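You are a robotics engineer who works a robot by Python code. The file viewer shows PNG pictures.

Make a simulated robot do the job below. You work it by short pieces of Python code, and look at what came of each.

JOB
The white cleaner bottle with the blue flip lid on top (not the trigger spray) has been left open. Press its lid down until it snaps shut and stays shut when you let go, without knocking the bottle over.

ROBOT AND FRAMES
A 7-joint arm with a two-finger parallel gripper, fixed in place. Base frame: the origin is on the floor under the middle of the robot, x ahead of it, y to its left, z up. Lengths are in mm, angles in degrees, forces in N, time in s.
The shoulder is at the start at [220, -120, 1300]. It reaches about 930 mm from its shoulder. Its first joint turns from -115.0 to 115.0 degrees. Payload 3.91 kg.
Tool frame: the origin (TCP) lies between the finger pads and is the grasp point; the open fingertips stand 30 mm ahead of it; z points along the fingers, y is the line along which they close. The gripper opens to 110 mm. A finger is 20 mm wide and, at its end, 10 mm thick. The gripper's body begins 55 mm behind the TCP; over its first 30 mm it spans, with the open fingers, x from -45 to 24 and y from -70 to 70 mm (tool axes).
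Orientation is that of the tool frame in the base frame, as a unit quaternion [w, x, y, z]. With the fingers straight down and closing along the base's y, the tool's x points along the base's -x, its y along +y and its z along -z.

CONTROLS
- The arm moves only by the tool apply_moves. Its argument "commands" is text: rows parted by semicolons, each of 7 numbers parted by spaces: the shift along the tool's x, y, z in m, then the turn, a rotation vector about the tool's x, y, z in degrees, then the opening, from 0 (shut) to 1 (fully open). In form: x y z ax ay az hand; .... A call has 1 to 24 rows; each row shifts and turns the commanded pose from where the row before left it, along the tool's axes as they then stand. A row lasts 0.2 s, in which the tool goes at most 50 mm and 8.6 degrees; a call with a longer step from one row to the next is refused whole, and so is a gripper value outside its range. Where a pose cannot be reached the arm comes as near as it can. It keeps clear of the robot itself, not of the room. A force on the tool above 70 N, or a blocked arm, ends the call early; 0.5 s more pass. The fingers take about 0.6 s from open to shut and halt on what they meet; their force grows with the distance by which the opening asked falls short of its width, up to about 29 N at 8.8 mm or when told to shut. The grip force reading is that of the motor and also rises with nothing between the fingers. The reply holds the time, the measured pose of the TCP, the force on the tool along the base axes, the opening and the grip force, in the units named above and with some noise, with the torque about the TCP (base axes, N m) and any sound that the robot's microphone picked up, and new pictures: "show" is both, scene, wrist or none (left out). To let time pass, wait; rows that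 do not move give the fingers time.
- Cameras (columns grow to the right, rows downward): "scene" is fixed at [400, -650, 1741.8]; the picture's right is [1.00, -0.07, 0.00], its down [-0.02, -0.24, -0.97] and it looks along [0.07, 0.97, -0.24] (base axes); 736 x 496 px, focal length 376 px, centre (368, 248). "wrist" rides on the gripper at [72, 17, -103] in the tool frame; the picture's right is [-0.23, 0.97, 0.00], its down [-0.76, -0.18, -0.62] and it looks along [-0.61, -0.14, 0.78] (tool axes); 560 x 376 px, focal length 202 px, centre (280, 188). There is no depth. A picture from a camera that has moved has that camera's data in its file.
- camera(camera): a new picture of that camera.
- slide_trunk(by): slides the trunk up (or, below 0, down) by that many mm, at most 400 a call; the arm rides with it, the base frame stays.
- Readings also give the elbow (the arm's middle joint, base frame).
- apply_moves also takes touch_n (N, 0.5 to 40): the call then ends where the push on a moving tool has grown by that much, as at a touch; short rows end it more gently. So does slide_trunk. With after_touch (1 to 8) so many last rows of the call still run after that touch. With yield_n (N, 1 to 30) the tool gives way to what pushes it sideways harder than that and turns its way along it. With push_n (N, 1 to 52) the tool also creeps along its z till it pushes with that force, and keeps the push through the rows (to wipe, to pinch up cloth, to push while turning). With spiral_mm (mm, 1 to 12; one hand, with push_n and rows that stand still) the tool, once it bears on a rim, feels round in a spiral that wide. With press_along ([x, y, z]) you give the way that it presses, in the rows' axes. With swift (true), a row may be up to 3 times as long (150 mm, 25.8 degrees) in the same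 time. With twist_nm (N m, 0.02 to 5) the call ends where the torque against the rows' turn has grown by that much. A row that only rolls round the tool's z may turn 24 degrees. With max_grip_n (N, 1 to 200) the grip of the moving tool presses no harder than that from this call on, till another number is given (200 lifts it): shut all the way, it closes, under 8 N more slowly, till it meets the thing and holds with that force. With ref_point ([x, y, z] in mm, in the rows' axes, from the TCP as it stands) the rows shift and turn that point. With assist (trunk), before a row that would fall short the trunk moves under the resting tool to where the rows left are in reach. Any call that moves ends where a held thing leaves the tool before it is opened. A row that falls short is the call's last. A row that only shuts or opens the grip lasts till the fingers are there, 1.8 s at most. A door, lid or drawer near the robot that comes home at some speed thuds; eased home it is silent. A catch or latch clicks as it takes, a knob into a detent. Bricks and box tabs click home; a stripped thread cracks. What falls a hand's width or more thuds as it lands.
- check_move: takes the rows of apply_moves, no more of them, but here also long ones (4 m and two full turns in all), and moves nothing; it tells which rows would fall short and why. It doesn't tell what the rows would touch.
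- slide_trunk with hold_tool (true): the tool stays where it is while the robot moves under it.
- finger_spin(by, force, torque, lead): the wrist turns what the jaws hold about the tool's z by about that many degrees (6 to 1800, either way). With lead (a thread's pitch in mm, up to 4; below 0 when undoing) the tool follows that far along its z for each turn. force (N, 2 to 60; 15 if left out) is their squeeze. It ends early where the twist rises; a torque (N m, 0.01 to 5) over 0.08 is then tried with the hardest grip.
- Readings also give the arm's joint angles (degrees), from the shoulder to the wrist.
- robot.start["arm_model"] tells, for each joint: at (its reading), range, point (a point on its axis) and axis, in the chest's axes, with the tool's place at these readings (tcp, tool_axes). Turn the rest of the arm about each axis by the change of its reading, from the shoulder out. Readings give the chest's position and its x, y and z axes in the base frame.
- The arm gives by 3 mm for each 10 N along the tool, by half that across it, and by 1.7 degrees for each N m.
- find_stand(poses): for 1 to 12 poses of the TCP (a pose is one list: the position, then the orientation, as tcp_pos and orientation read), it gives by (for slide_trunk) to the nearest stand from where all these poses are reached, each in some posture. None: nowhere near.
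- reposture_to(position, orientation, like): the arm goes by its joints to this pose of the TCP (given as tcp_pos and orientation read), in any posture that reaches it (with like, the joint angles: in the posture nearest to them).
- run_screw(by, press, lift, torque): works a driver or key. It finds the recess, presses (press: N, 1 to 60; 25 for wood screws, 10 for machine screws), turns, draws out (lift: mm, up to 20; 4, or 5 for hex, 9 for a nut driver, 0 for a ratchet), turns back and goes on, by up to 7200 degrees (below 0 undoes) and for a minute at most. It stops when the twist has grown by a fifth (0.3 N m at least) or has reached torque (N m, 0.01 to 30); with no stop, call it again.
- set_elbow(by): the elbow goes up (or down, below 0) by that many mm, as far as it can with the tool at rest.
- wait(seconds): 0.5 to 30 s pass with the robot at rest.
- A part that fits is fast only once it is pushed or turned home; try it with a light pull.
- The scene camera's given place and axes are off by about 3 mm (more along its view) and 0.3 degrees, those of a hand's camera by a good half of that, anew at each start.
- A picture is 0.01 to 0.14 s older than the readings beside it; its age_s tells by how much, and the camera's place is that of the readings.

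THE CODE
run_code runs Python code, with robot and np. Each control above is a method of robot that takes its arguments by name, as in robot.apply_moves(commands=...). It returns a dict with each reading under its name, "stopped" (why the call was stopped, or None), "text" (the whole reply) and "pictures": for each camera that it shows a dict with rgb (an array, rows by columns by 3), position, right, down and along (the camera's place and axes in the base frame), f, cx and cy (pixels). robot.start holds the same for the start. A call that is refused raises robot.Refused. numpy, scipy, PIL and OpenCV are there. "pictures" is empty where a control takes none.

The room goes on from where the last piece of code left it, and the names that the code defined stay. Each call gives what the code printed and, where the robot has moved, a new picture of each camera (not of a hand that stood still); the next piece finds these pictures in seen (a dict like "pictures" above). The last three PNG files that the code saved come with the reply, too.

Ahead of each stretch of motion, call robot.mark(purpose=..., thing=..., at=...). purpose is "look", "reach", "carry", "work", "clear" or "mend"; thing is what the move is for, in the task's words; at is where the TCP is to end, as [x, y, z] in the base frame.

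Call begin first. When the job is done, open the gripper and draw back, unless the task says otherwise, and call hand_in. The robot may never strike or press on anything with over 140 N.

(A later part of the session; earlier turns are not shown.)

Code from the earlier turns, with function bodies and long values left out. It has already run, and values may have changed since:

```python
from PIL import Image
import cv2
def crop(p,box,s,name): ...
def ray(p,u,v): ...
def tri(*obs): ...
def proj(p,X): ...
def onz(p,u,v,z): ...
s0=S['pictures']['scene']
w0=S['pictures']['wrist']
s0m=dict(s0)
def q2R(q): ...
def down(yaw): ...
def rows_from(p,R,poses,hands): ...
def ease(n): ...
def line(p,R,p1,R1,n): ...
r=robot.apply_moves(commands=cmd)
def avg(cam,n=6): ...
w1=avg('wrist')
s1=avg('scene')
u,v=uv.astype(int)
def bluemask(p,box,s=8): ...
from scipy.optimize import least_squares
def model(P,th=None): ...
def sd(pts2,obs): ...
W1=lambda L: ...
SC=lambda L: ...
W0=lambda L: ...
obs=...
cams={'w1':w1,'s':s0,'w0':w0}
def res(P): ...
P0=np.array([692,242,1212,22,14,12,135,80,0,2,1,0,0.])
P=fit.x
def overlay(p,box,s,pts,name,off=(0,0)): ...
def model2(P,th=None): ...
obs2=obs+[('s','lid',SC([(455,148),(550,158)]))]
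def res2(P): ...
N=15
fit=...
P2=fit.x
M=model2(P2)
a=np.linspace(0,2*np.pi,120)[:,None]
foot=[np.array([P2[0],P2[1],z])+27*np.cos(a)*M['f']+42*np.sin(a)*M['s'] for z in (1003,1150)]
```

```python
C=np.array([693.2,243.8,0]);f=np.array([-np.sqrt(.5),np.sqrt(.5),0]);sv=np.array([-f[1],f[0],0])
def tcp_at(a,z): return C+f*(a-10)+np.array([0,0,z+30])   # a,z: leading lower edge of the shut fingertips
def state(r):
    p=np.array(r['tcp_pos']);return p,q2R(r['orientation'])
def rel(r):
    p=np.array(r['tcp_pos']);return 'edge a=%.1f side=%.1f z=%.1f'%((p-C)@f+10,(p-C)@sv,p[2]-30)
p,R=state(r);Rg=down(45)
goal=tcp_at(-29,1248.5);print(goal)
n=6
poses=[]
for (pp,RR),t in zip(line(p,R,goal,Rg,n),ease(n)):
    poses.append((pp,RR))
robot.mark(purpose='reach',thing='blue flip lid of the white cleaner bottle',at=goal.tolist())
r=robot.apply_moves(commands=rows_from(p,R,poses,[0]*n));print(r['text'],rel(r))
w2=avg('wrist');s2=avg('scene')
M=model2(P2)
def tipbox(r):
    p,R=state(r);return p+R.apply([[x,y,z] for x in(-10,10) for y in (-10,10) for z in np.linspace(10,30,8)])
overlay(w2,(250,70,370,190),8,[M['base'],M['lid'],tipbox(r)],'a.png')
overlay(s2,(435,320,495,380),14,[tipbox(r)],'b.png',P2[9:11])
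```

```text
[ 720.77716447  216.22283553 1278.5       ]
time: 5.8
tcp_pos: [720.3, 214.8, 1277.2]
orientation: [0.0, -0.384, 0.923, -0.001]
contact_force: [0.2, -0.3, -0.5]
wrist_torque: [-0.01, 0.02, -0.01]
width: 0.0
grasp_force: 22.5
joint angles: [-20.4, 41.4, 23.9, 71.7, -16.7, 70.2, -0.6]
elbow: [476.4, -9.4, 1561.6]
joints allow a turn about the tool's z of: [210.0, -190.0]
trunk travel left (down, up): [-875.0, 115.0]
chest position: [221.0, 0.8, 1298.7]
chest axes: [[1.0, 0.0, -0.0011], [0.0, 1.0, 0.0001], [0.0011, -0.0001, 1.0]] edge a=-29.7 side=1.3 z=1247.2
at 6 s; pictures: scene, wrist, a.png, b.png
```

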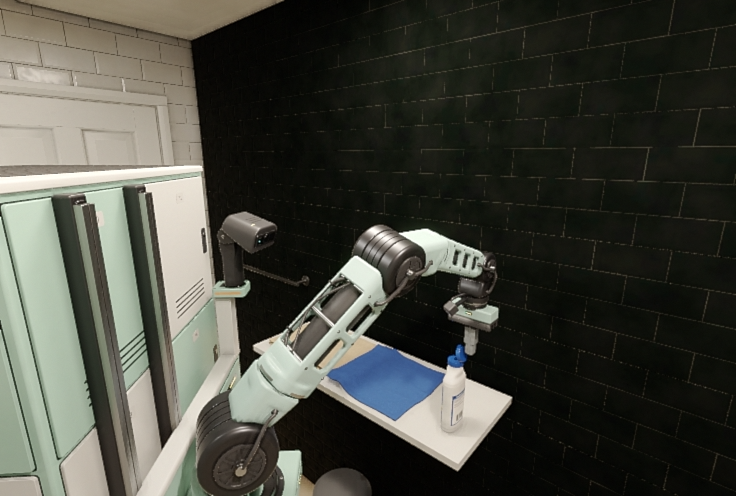

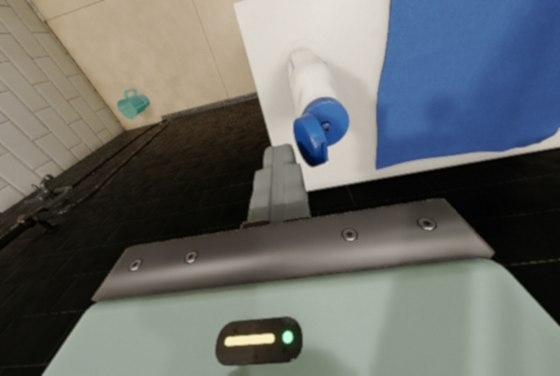

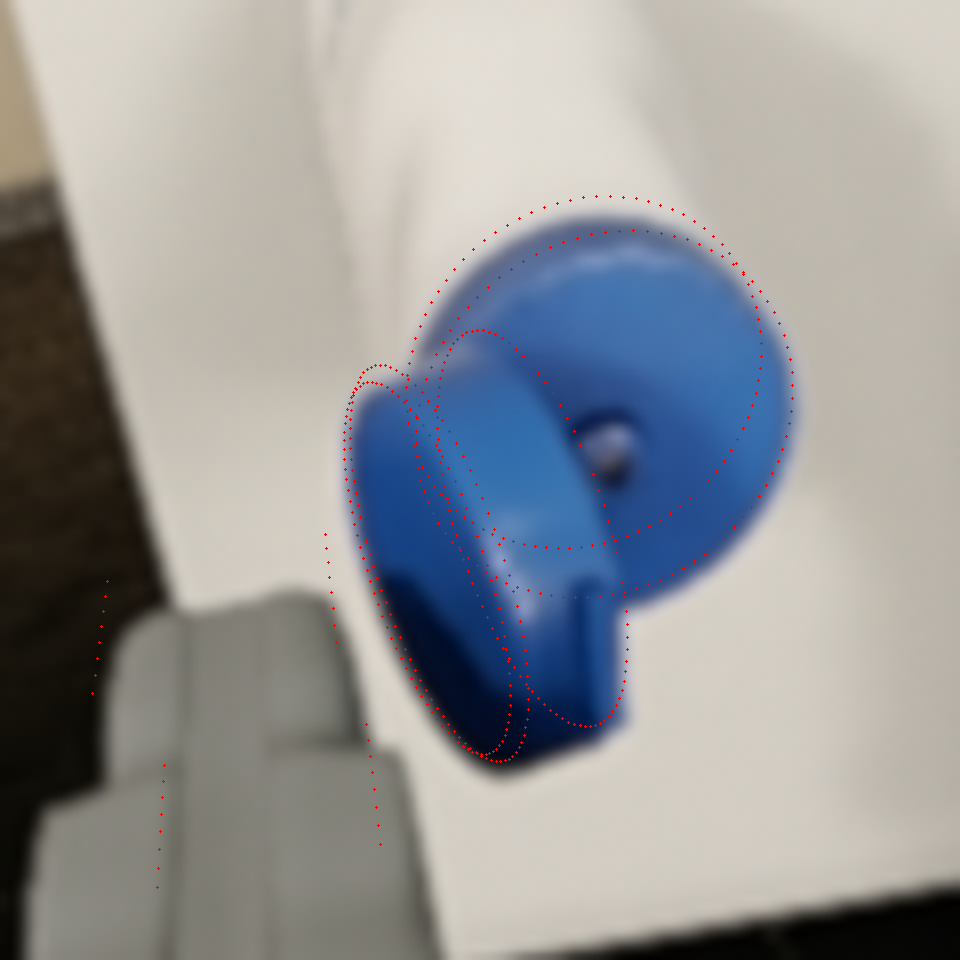

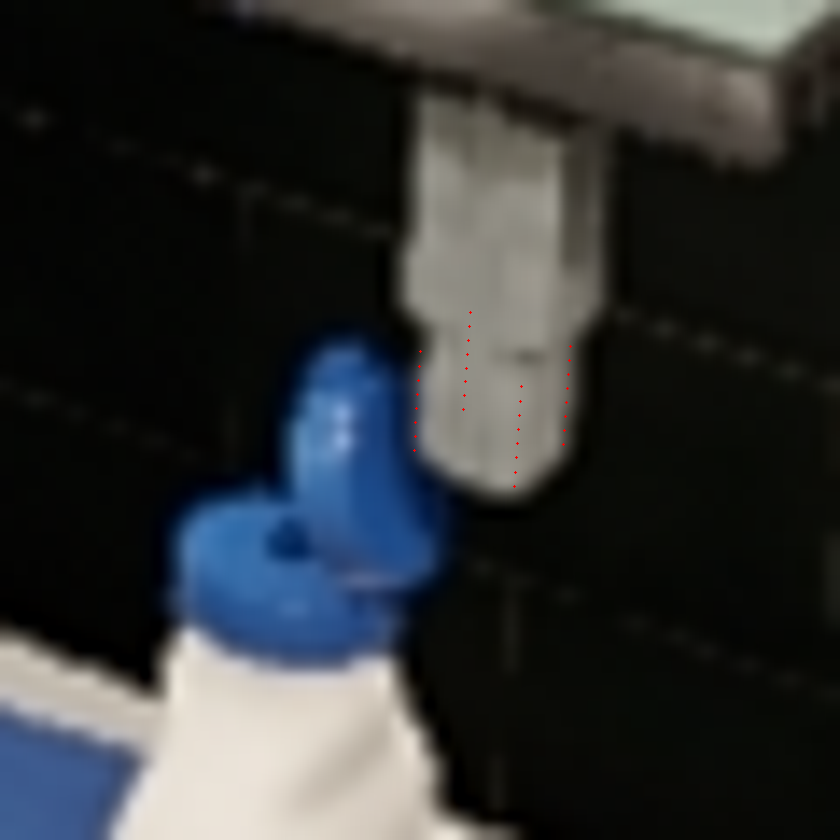

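```python
W2=lambda L:np.array(L)/8+[250,70]
obs3=obs2+[('w2','base',W2([(422,345),(470,275),(530,233),(610,214),(690,232),(760,290),(797,400),(785,490),(730,563),(660,600)])),
('w2','lid',W2([(400,385),(355,405),(345,470),(365,560),(400,650),(450,740),(500,781),(550,762),(600,745),(540,395),(590,490)])),
('w2','face',W2([(410,420),(460,490),(500,580),(520,690)]))]
cams['w2']=w2
def shifted(p,d):
    q=dict(p);q['position']=p['position']+d[0]*p['right']+d[1]*p['down']+d[2]*p['along'];return q
def res3(P):
    M=model2(P);out=[]
    off={'w1':P[11:13],'w2':P[11:13],'s':P[9:11],'w0':P[11:13]*1.5}
    for c,k,o in obs3:
        cam=cams[c] if c=='s' else shifted(cams[c],P[15:18])
        out+=list(sd(proj(cam,M[k])+off[c],o)*{'s':1.5,'w0':0.5}.get(c,1))
    out+=list((P[9:11]-[2.3,0.4])/0.5*0.5)+list(P[11:13]/0.7*0.5)+[P[8]/2*0.5,P[14]]+list(P[15:18]/2*0.5)
    return np.array(out)
N=18
x0=np.r_[P2,0,0,0];x0[11:13]=0
fit=least_squares(res3,x0,jac=lambda P:np.stack([(res3(P+np.eye(N)[i]*0.05)-res3(P-np.eye(N)[i]*0.05))/0.1 for i in range(N)],1),loss='soft_l1',f_scale=0.5)
P3=fit.x;print(P3.round(1),np.std(fit.fun).round(2))
M=model2(P3)
overlay(shifted(w2,P3[15:18]),(250,70,370,190),8,[M['base'],M['lid'],tipbox(r)],'a.png',P3[11:13])
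overlay(s2,(435,320,495,380),14,[M['base'],M['lid'],tipbox(r)],'b.png',P3[9:11])
print('centre a,side',(M['C']-C)@f,(M['C']-C)@sv,'hinge',(M['H']-C)@f,M['H'][2])
fa=M['face'];i=fa[:,2].argmax();j=fa[:,2].argmin();print('face top',(fa[i]-C)@f,fa[i,2],'face bottom',(fa[j]-C)@f,fa[j,2])
```

```text
[ 689.3  240.  1216.2   19.3   13.5   10.6  135.7   71.3   -2.8    2.8
    0.8    0.1   -0.2    4.9   -0.1    0.1   -5.     0.3] 0.53
centre a,side 0.04008254167245219 5.461084730475057 hinge -16.289216659741104 1221.1385720196008
face top -14.742948667063848 1257.4532274695755 face bottom -26.65592302946558 1222.2987894970445
at 6 s; pictures: a.png, b.png
```

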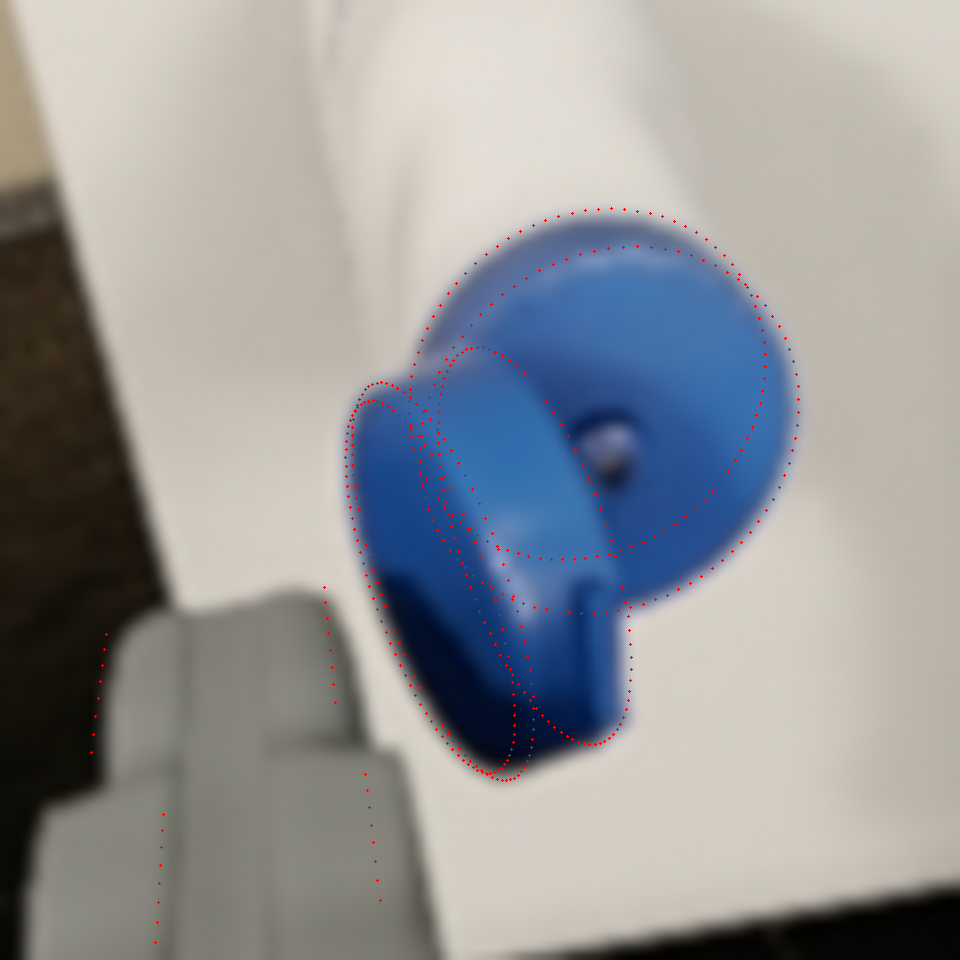

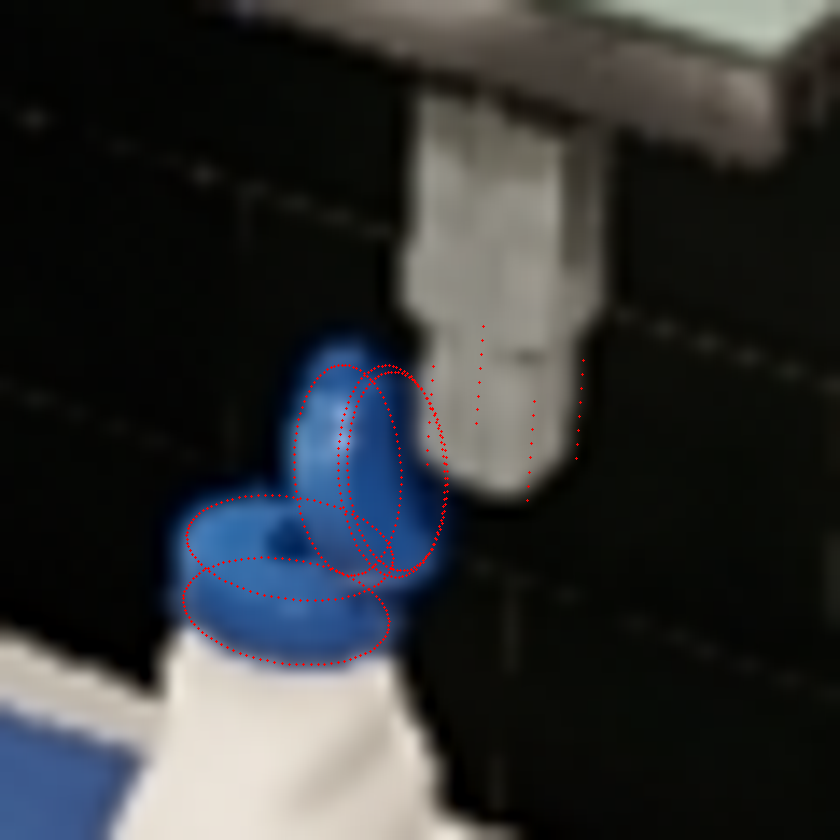

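```python
def tcp_at(a,z,side=2.0): return C+f*(a-10)+sv*side+np.array([0,0,z+30])
def arc(phi):
    rr=np.interp(phi,[21,90],[31,32.7]);return -18.5+rr*np.cos(np.radians(phi)),1215+rr*np.sin(np.radians(phi))
p,R=state(r)
pts=[(-26.5,1247.4),(-22.5,1247.6)]+[arc(x) for x in (90,83,76,69,62,56,51,48)]
poses=[(tcp_at(*x),Rg) for x in pts]
robot.mark(purpose='work',thing='blue flip lid: fold it down',at=poses[-1][0].round(1).tolist())
r=robot.apply_moves(commands=rows_from(p,R,poses,[0]*len(poses)),touch_n=4);print(r['text'],rel(r))
w3=avg('wrist');s3=avg('scene')
overlay(shifted(w3,P3[15:18]),(220,70,340,190),8,[M['base']],'a.png',P3[11:13])
def side_by(ps,box,s,name):
    ims=[np.array(Image.fromarray(p['rgb']).crop(box).resize(((box[2]-box[0])*s,(box[3]-box[1])*s),Image.BICUBIC)) for p in ps]
    Image.fromarray(np.hstack(ims)).save(name)
side_by([s2,s3],(430,325,490,440),8,'b.png')
```

```text
time: 8.2
tcp_pos: [697.6, 238.0, 1268.3]
orientation: [0.0, -0.383, 0.924, -0.001]
contact_force: [-0.2, -0.2, 1.4]
wrist_torque: [0.01, 0.0, 0.02]
width: 0.0
grasp_force: 23.1
joint angles: [-23.1, 40.9, 23.8, 74.2, -16.7, 68.2, 2.8]
elbow: [468.9, 1.9, 1564.4]
joints allow a turn about the tool's z of: [210.0, -200.0]
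trunk travel left (down, up): [-875.0, 115.0]
chest position: [221.0, 0.8, 1298.7]
chest axes: [[1.0, 0.0, -0.001], [0.0, 1.0, 0.0], [0.001, 0.0, 1.0]] edge a=2.8 side=1.0 z=1238.3
at 8 s; pictures: scene, wrist, a.png, b.png
```

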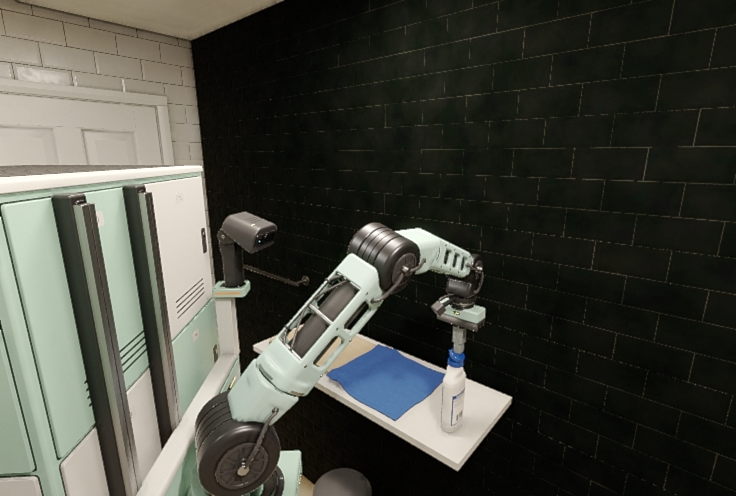

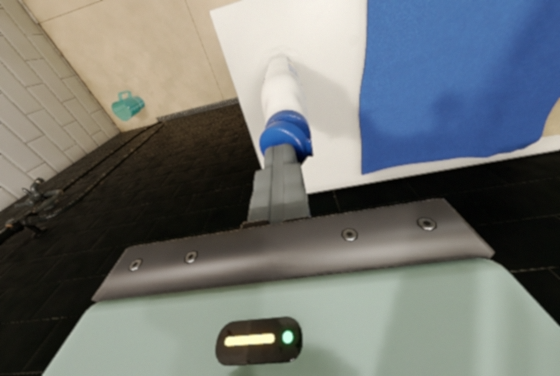

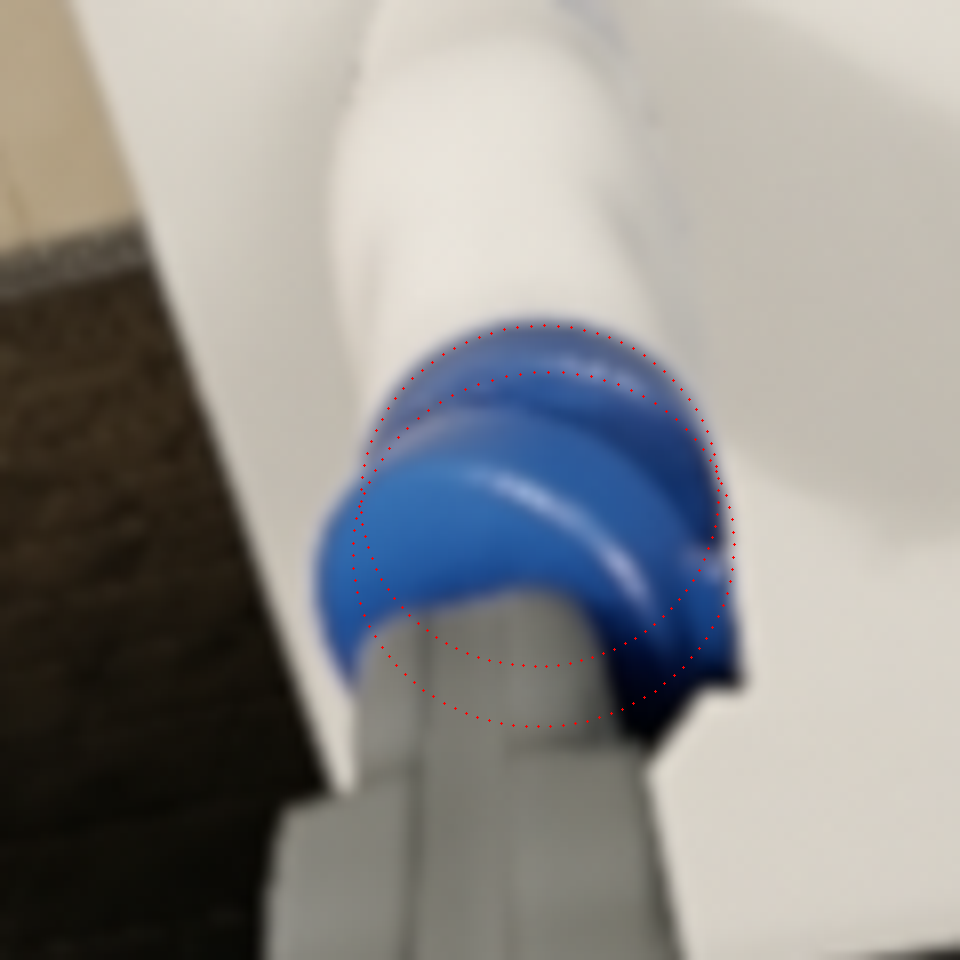

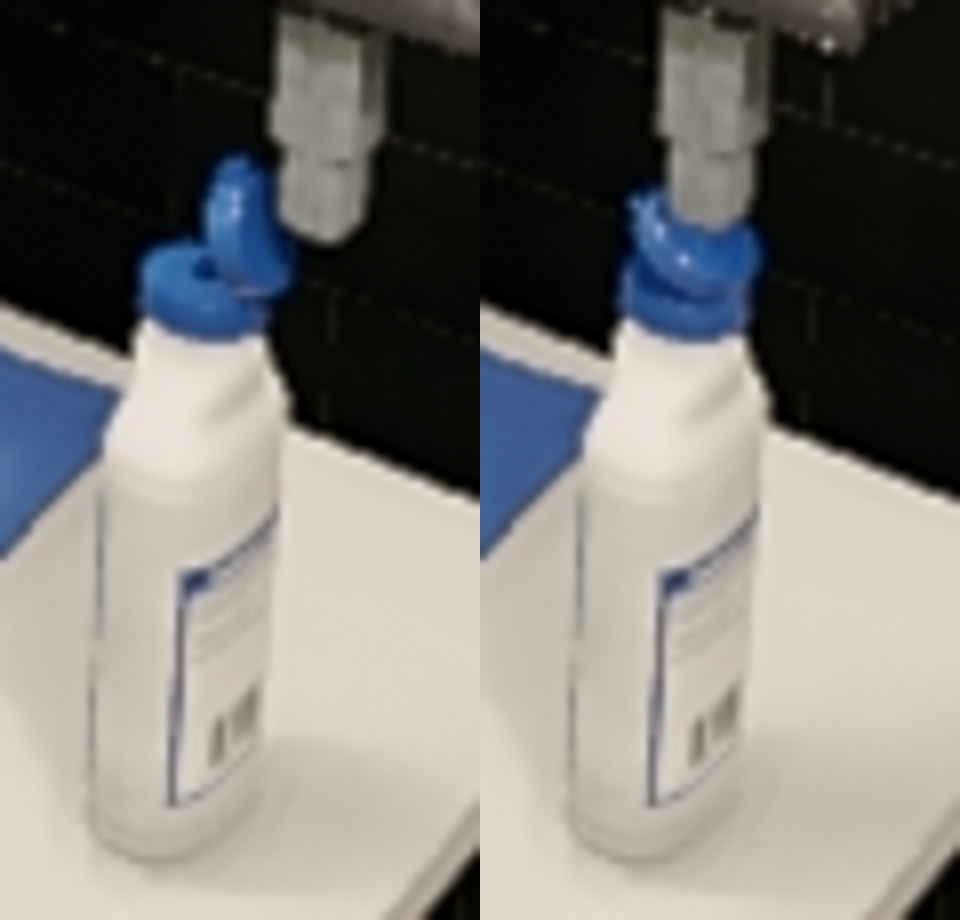

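```python
p,R=state(r)
pts=[(5.3,1236),(7.8,1233.2),(9.6,1230.5),(10.6,1228),(11,1226)]+[(11,z) for z in np.arange(1224.5,1215,-1.3)]
poses=[(tcp_at(*x,side=2.3),Rg) for x in pts]
robot.mark(purpose='work',thing='blue flip lid: press it shut',at=tcp_at(11,1223,2.3).round(1).tolist())
r=robot.apply_moves(commands=rows_from(p,R,poses,[0]*len(poses)),touch_n=20);print(r['text'],rel(r))
w4=avg('wrist');s4=avg('scene')
overlay(shifted(w4,P3[15:18]),(220,70,340,190),8,[M['base']],'a.png',P3[11:13])
side_by([s3,s4],(430,325,490,440),8,'b.png')
```

```text
time: 11.0
tcp_pos: [690.9, 242.4, 1255.5]
orientation: [0.003, -0.382, 0.924, 0.004]
contact_force: [-0.9, -0.4, 18.2]
wrist_torque: [-0.16, 0.13, 0.01]
width: 0.0
grasp_force: 22.6
joint angles: [-23.5, 41.1, 23.7, 76.3, -16.7, 65.6, 3.8]
elbow: [465.1, 6.8, 1564.2]
joints allow a turn about the tool's z of: [210.0, -200.0]
trunk travel left (down, up): [-875.0, 115.0]
chest position: [220.7, 0.3, 1299.5]
chest axes: [[1.0, 0.0, -0.0005], [0.0, 1.0, 0.0003], [0.0005, -0.0003, 1.0]]
heard: click edge a=10.6 side=2.6 z=1225.5
at 11 s; pictures: scene, wrist, a.png, b.png
```

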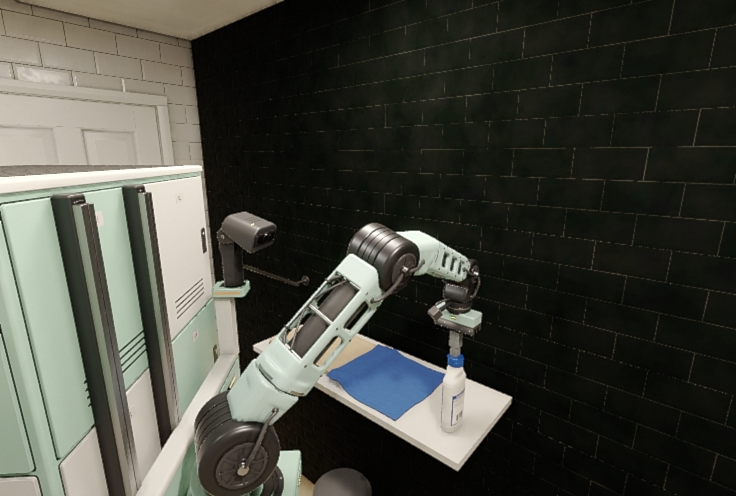

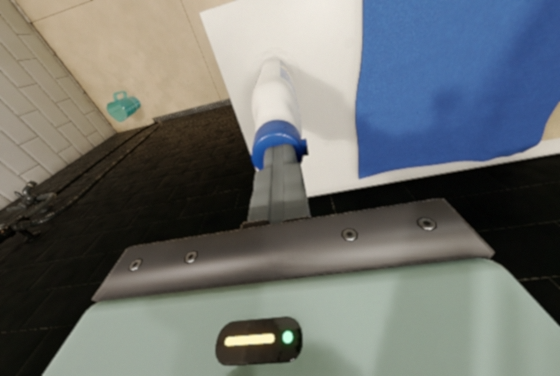

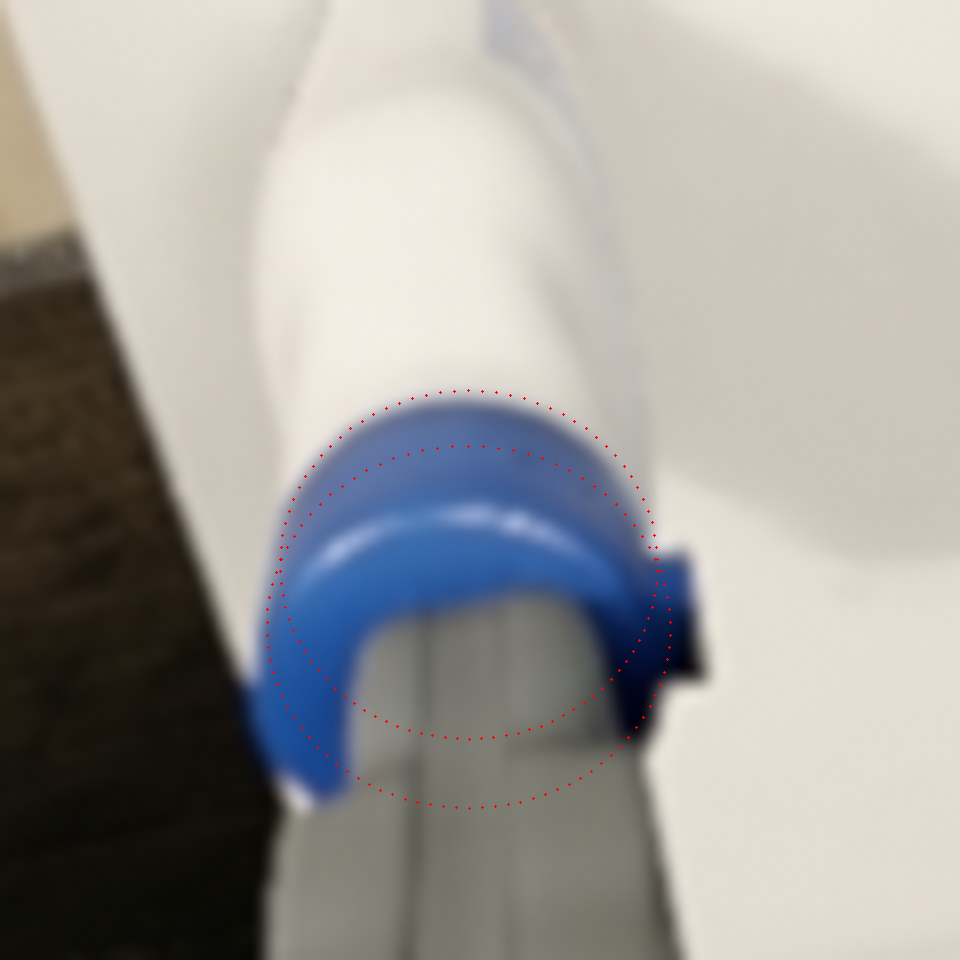

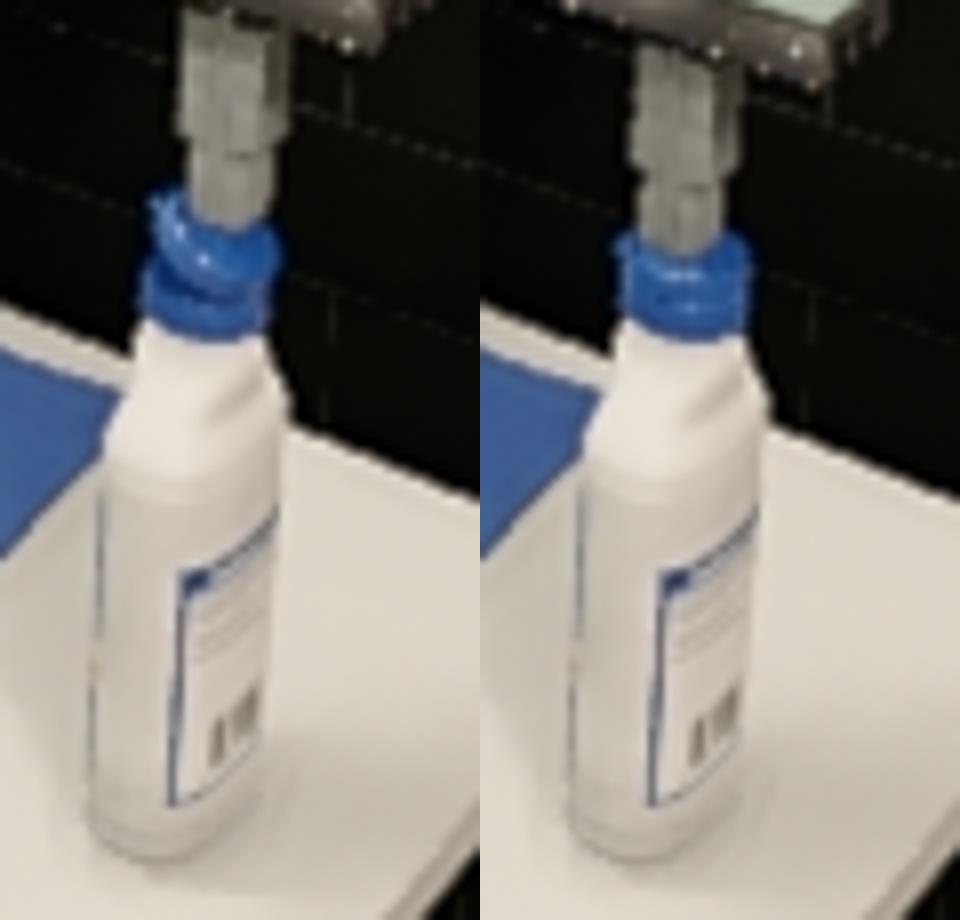

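```python
p,R=state(r)
offs=[(0,4),(0,9),(0,17),(1,32),(7,55),(20,80),(38,102),(55,117),(66,125),(70,128)]
poses=[(p+sv*a+np.array([0,0,z]),Rg) for a,z in offs]
hands=[0,0,0,0,0.2,0.45,0.7,0.9,1,1]
robot.mark(purpose='clear',thing='white cleaner bottle with its lid shut',at=poses[-1][0].round(1).tolist())
r=robot.apply_moves(commands=rows_from(p,Rg,poses,hands));print(r['text'])
w5=avg('wrist');s5=avg('scene')
u,v=proj(w5,[692,243,1215]).astype(int)
crop(w5,(u-45,v-50,u+45,v+40),10,'a.png')
side_by([s0m,s4,s5],(430,335,485,440),8,'b.png')
```

```text
time: 13.5
tcp_pos: [641.6, 191.2, 1374.8]
orientation: [0.0, -0.383, 0.924, 0.0]
contact_force: [0.8, 0.0, -0.6]
wrist_torque: [0.0, 0.01, 0.02]
width: 110.3
grasp_force: 0.0
joint angles: [-17.2, 25.4, 28.1, 82.2, -12.1, 75.2, 1.0]
elbow: [399.0, -44.8, 1626.0]
joints allow a turn about the tool's z of: [190.0, -210.0]
trunk travel left (down, up): [-875.0, 115.0]
chest position: [221.0, -0.2, 1298.9]
chest axes: [[1.0, 0.0, -0.0009], [0.0, 1.0, 0.0001], [0.0009, -0.0001, 1.0]]
at 14 s; pictures: scene, wrist, a.png, b.png
```

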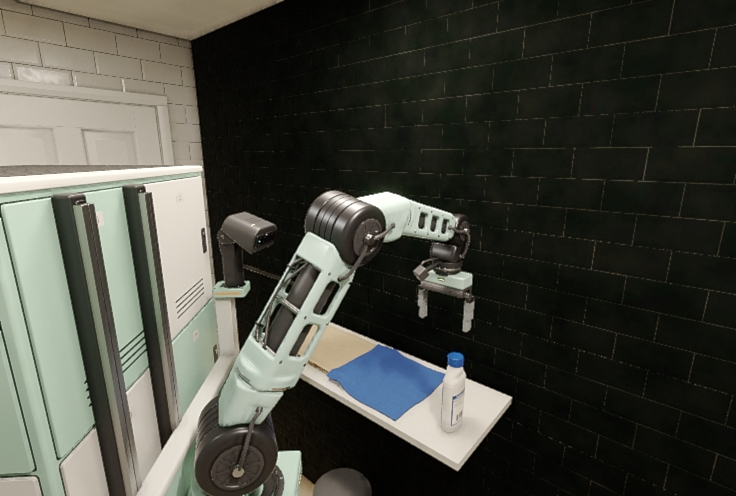

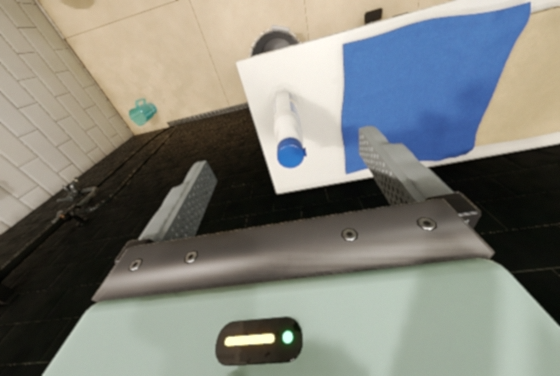

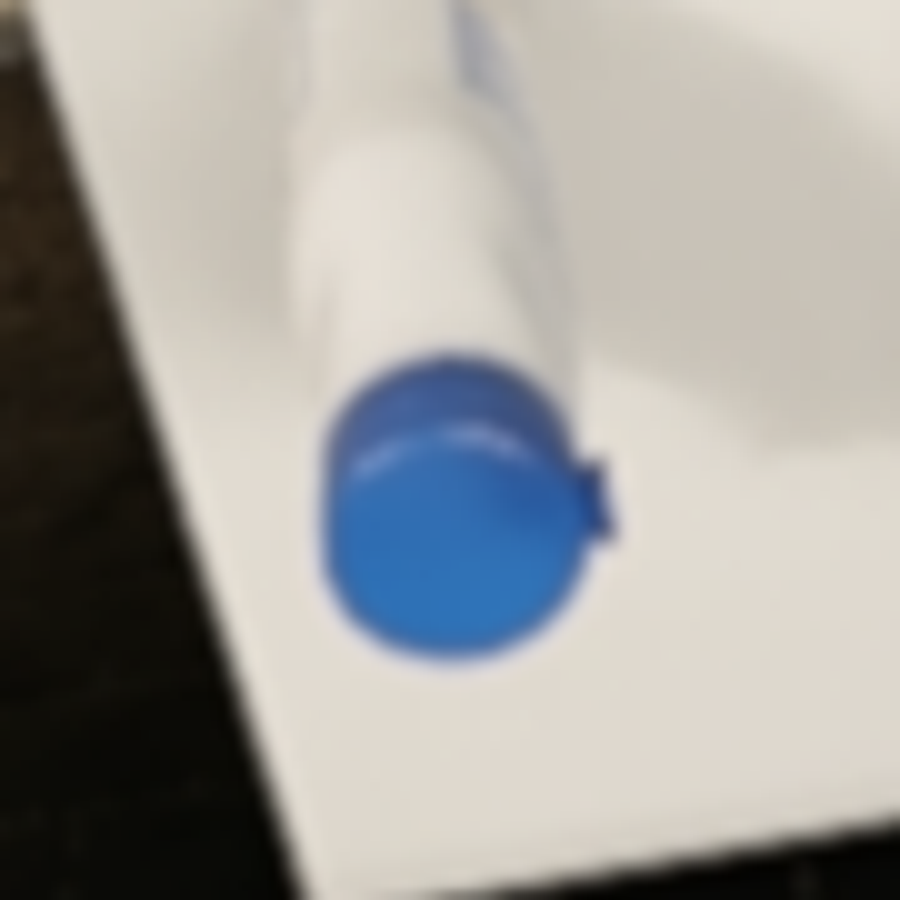

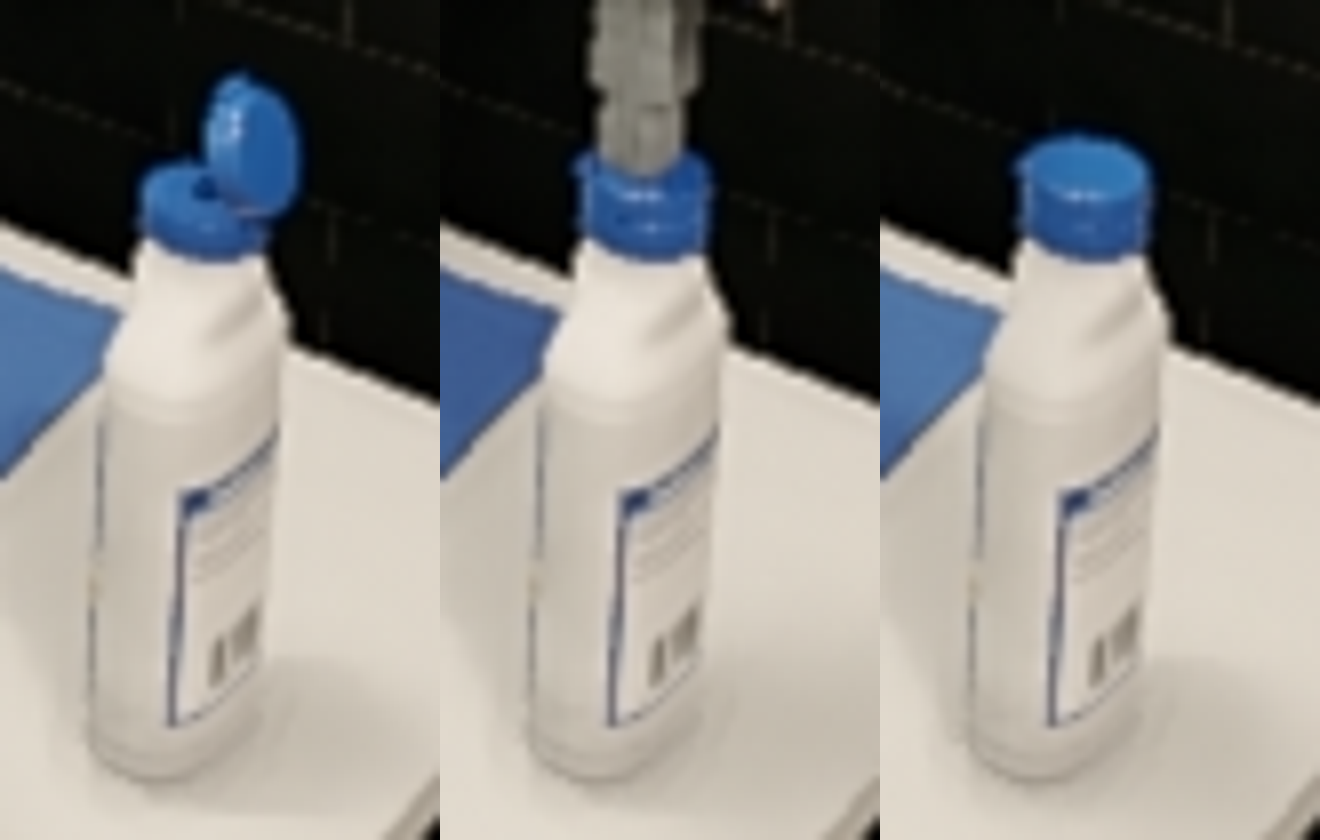

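Request:
hand_in()

```text
Handed in.
```

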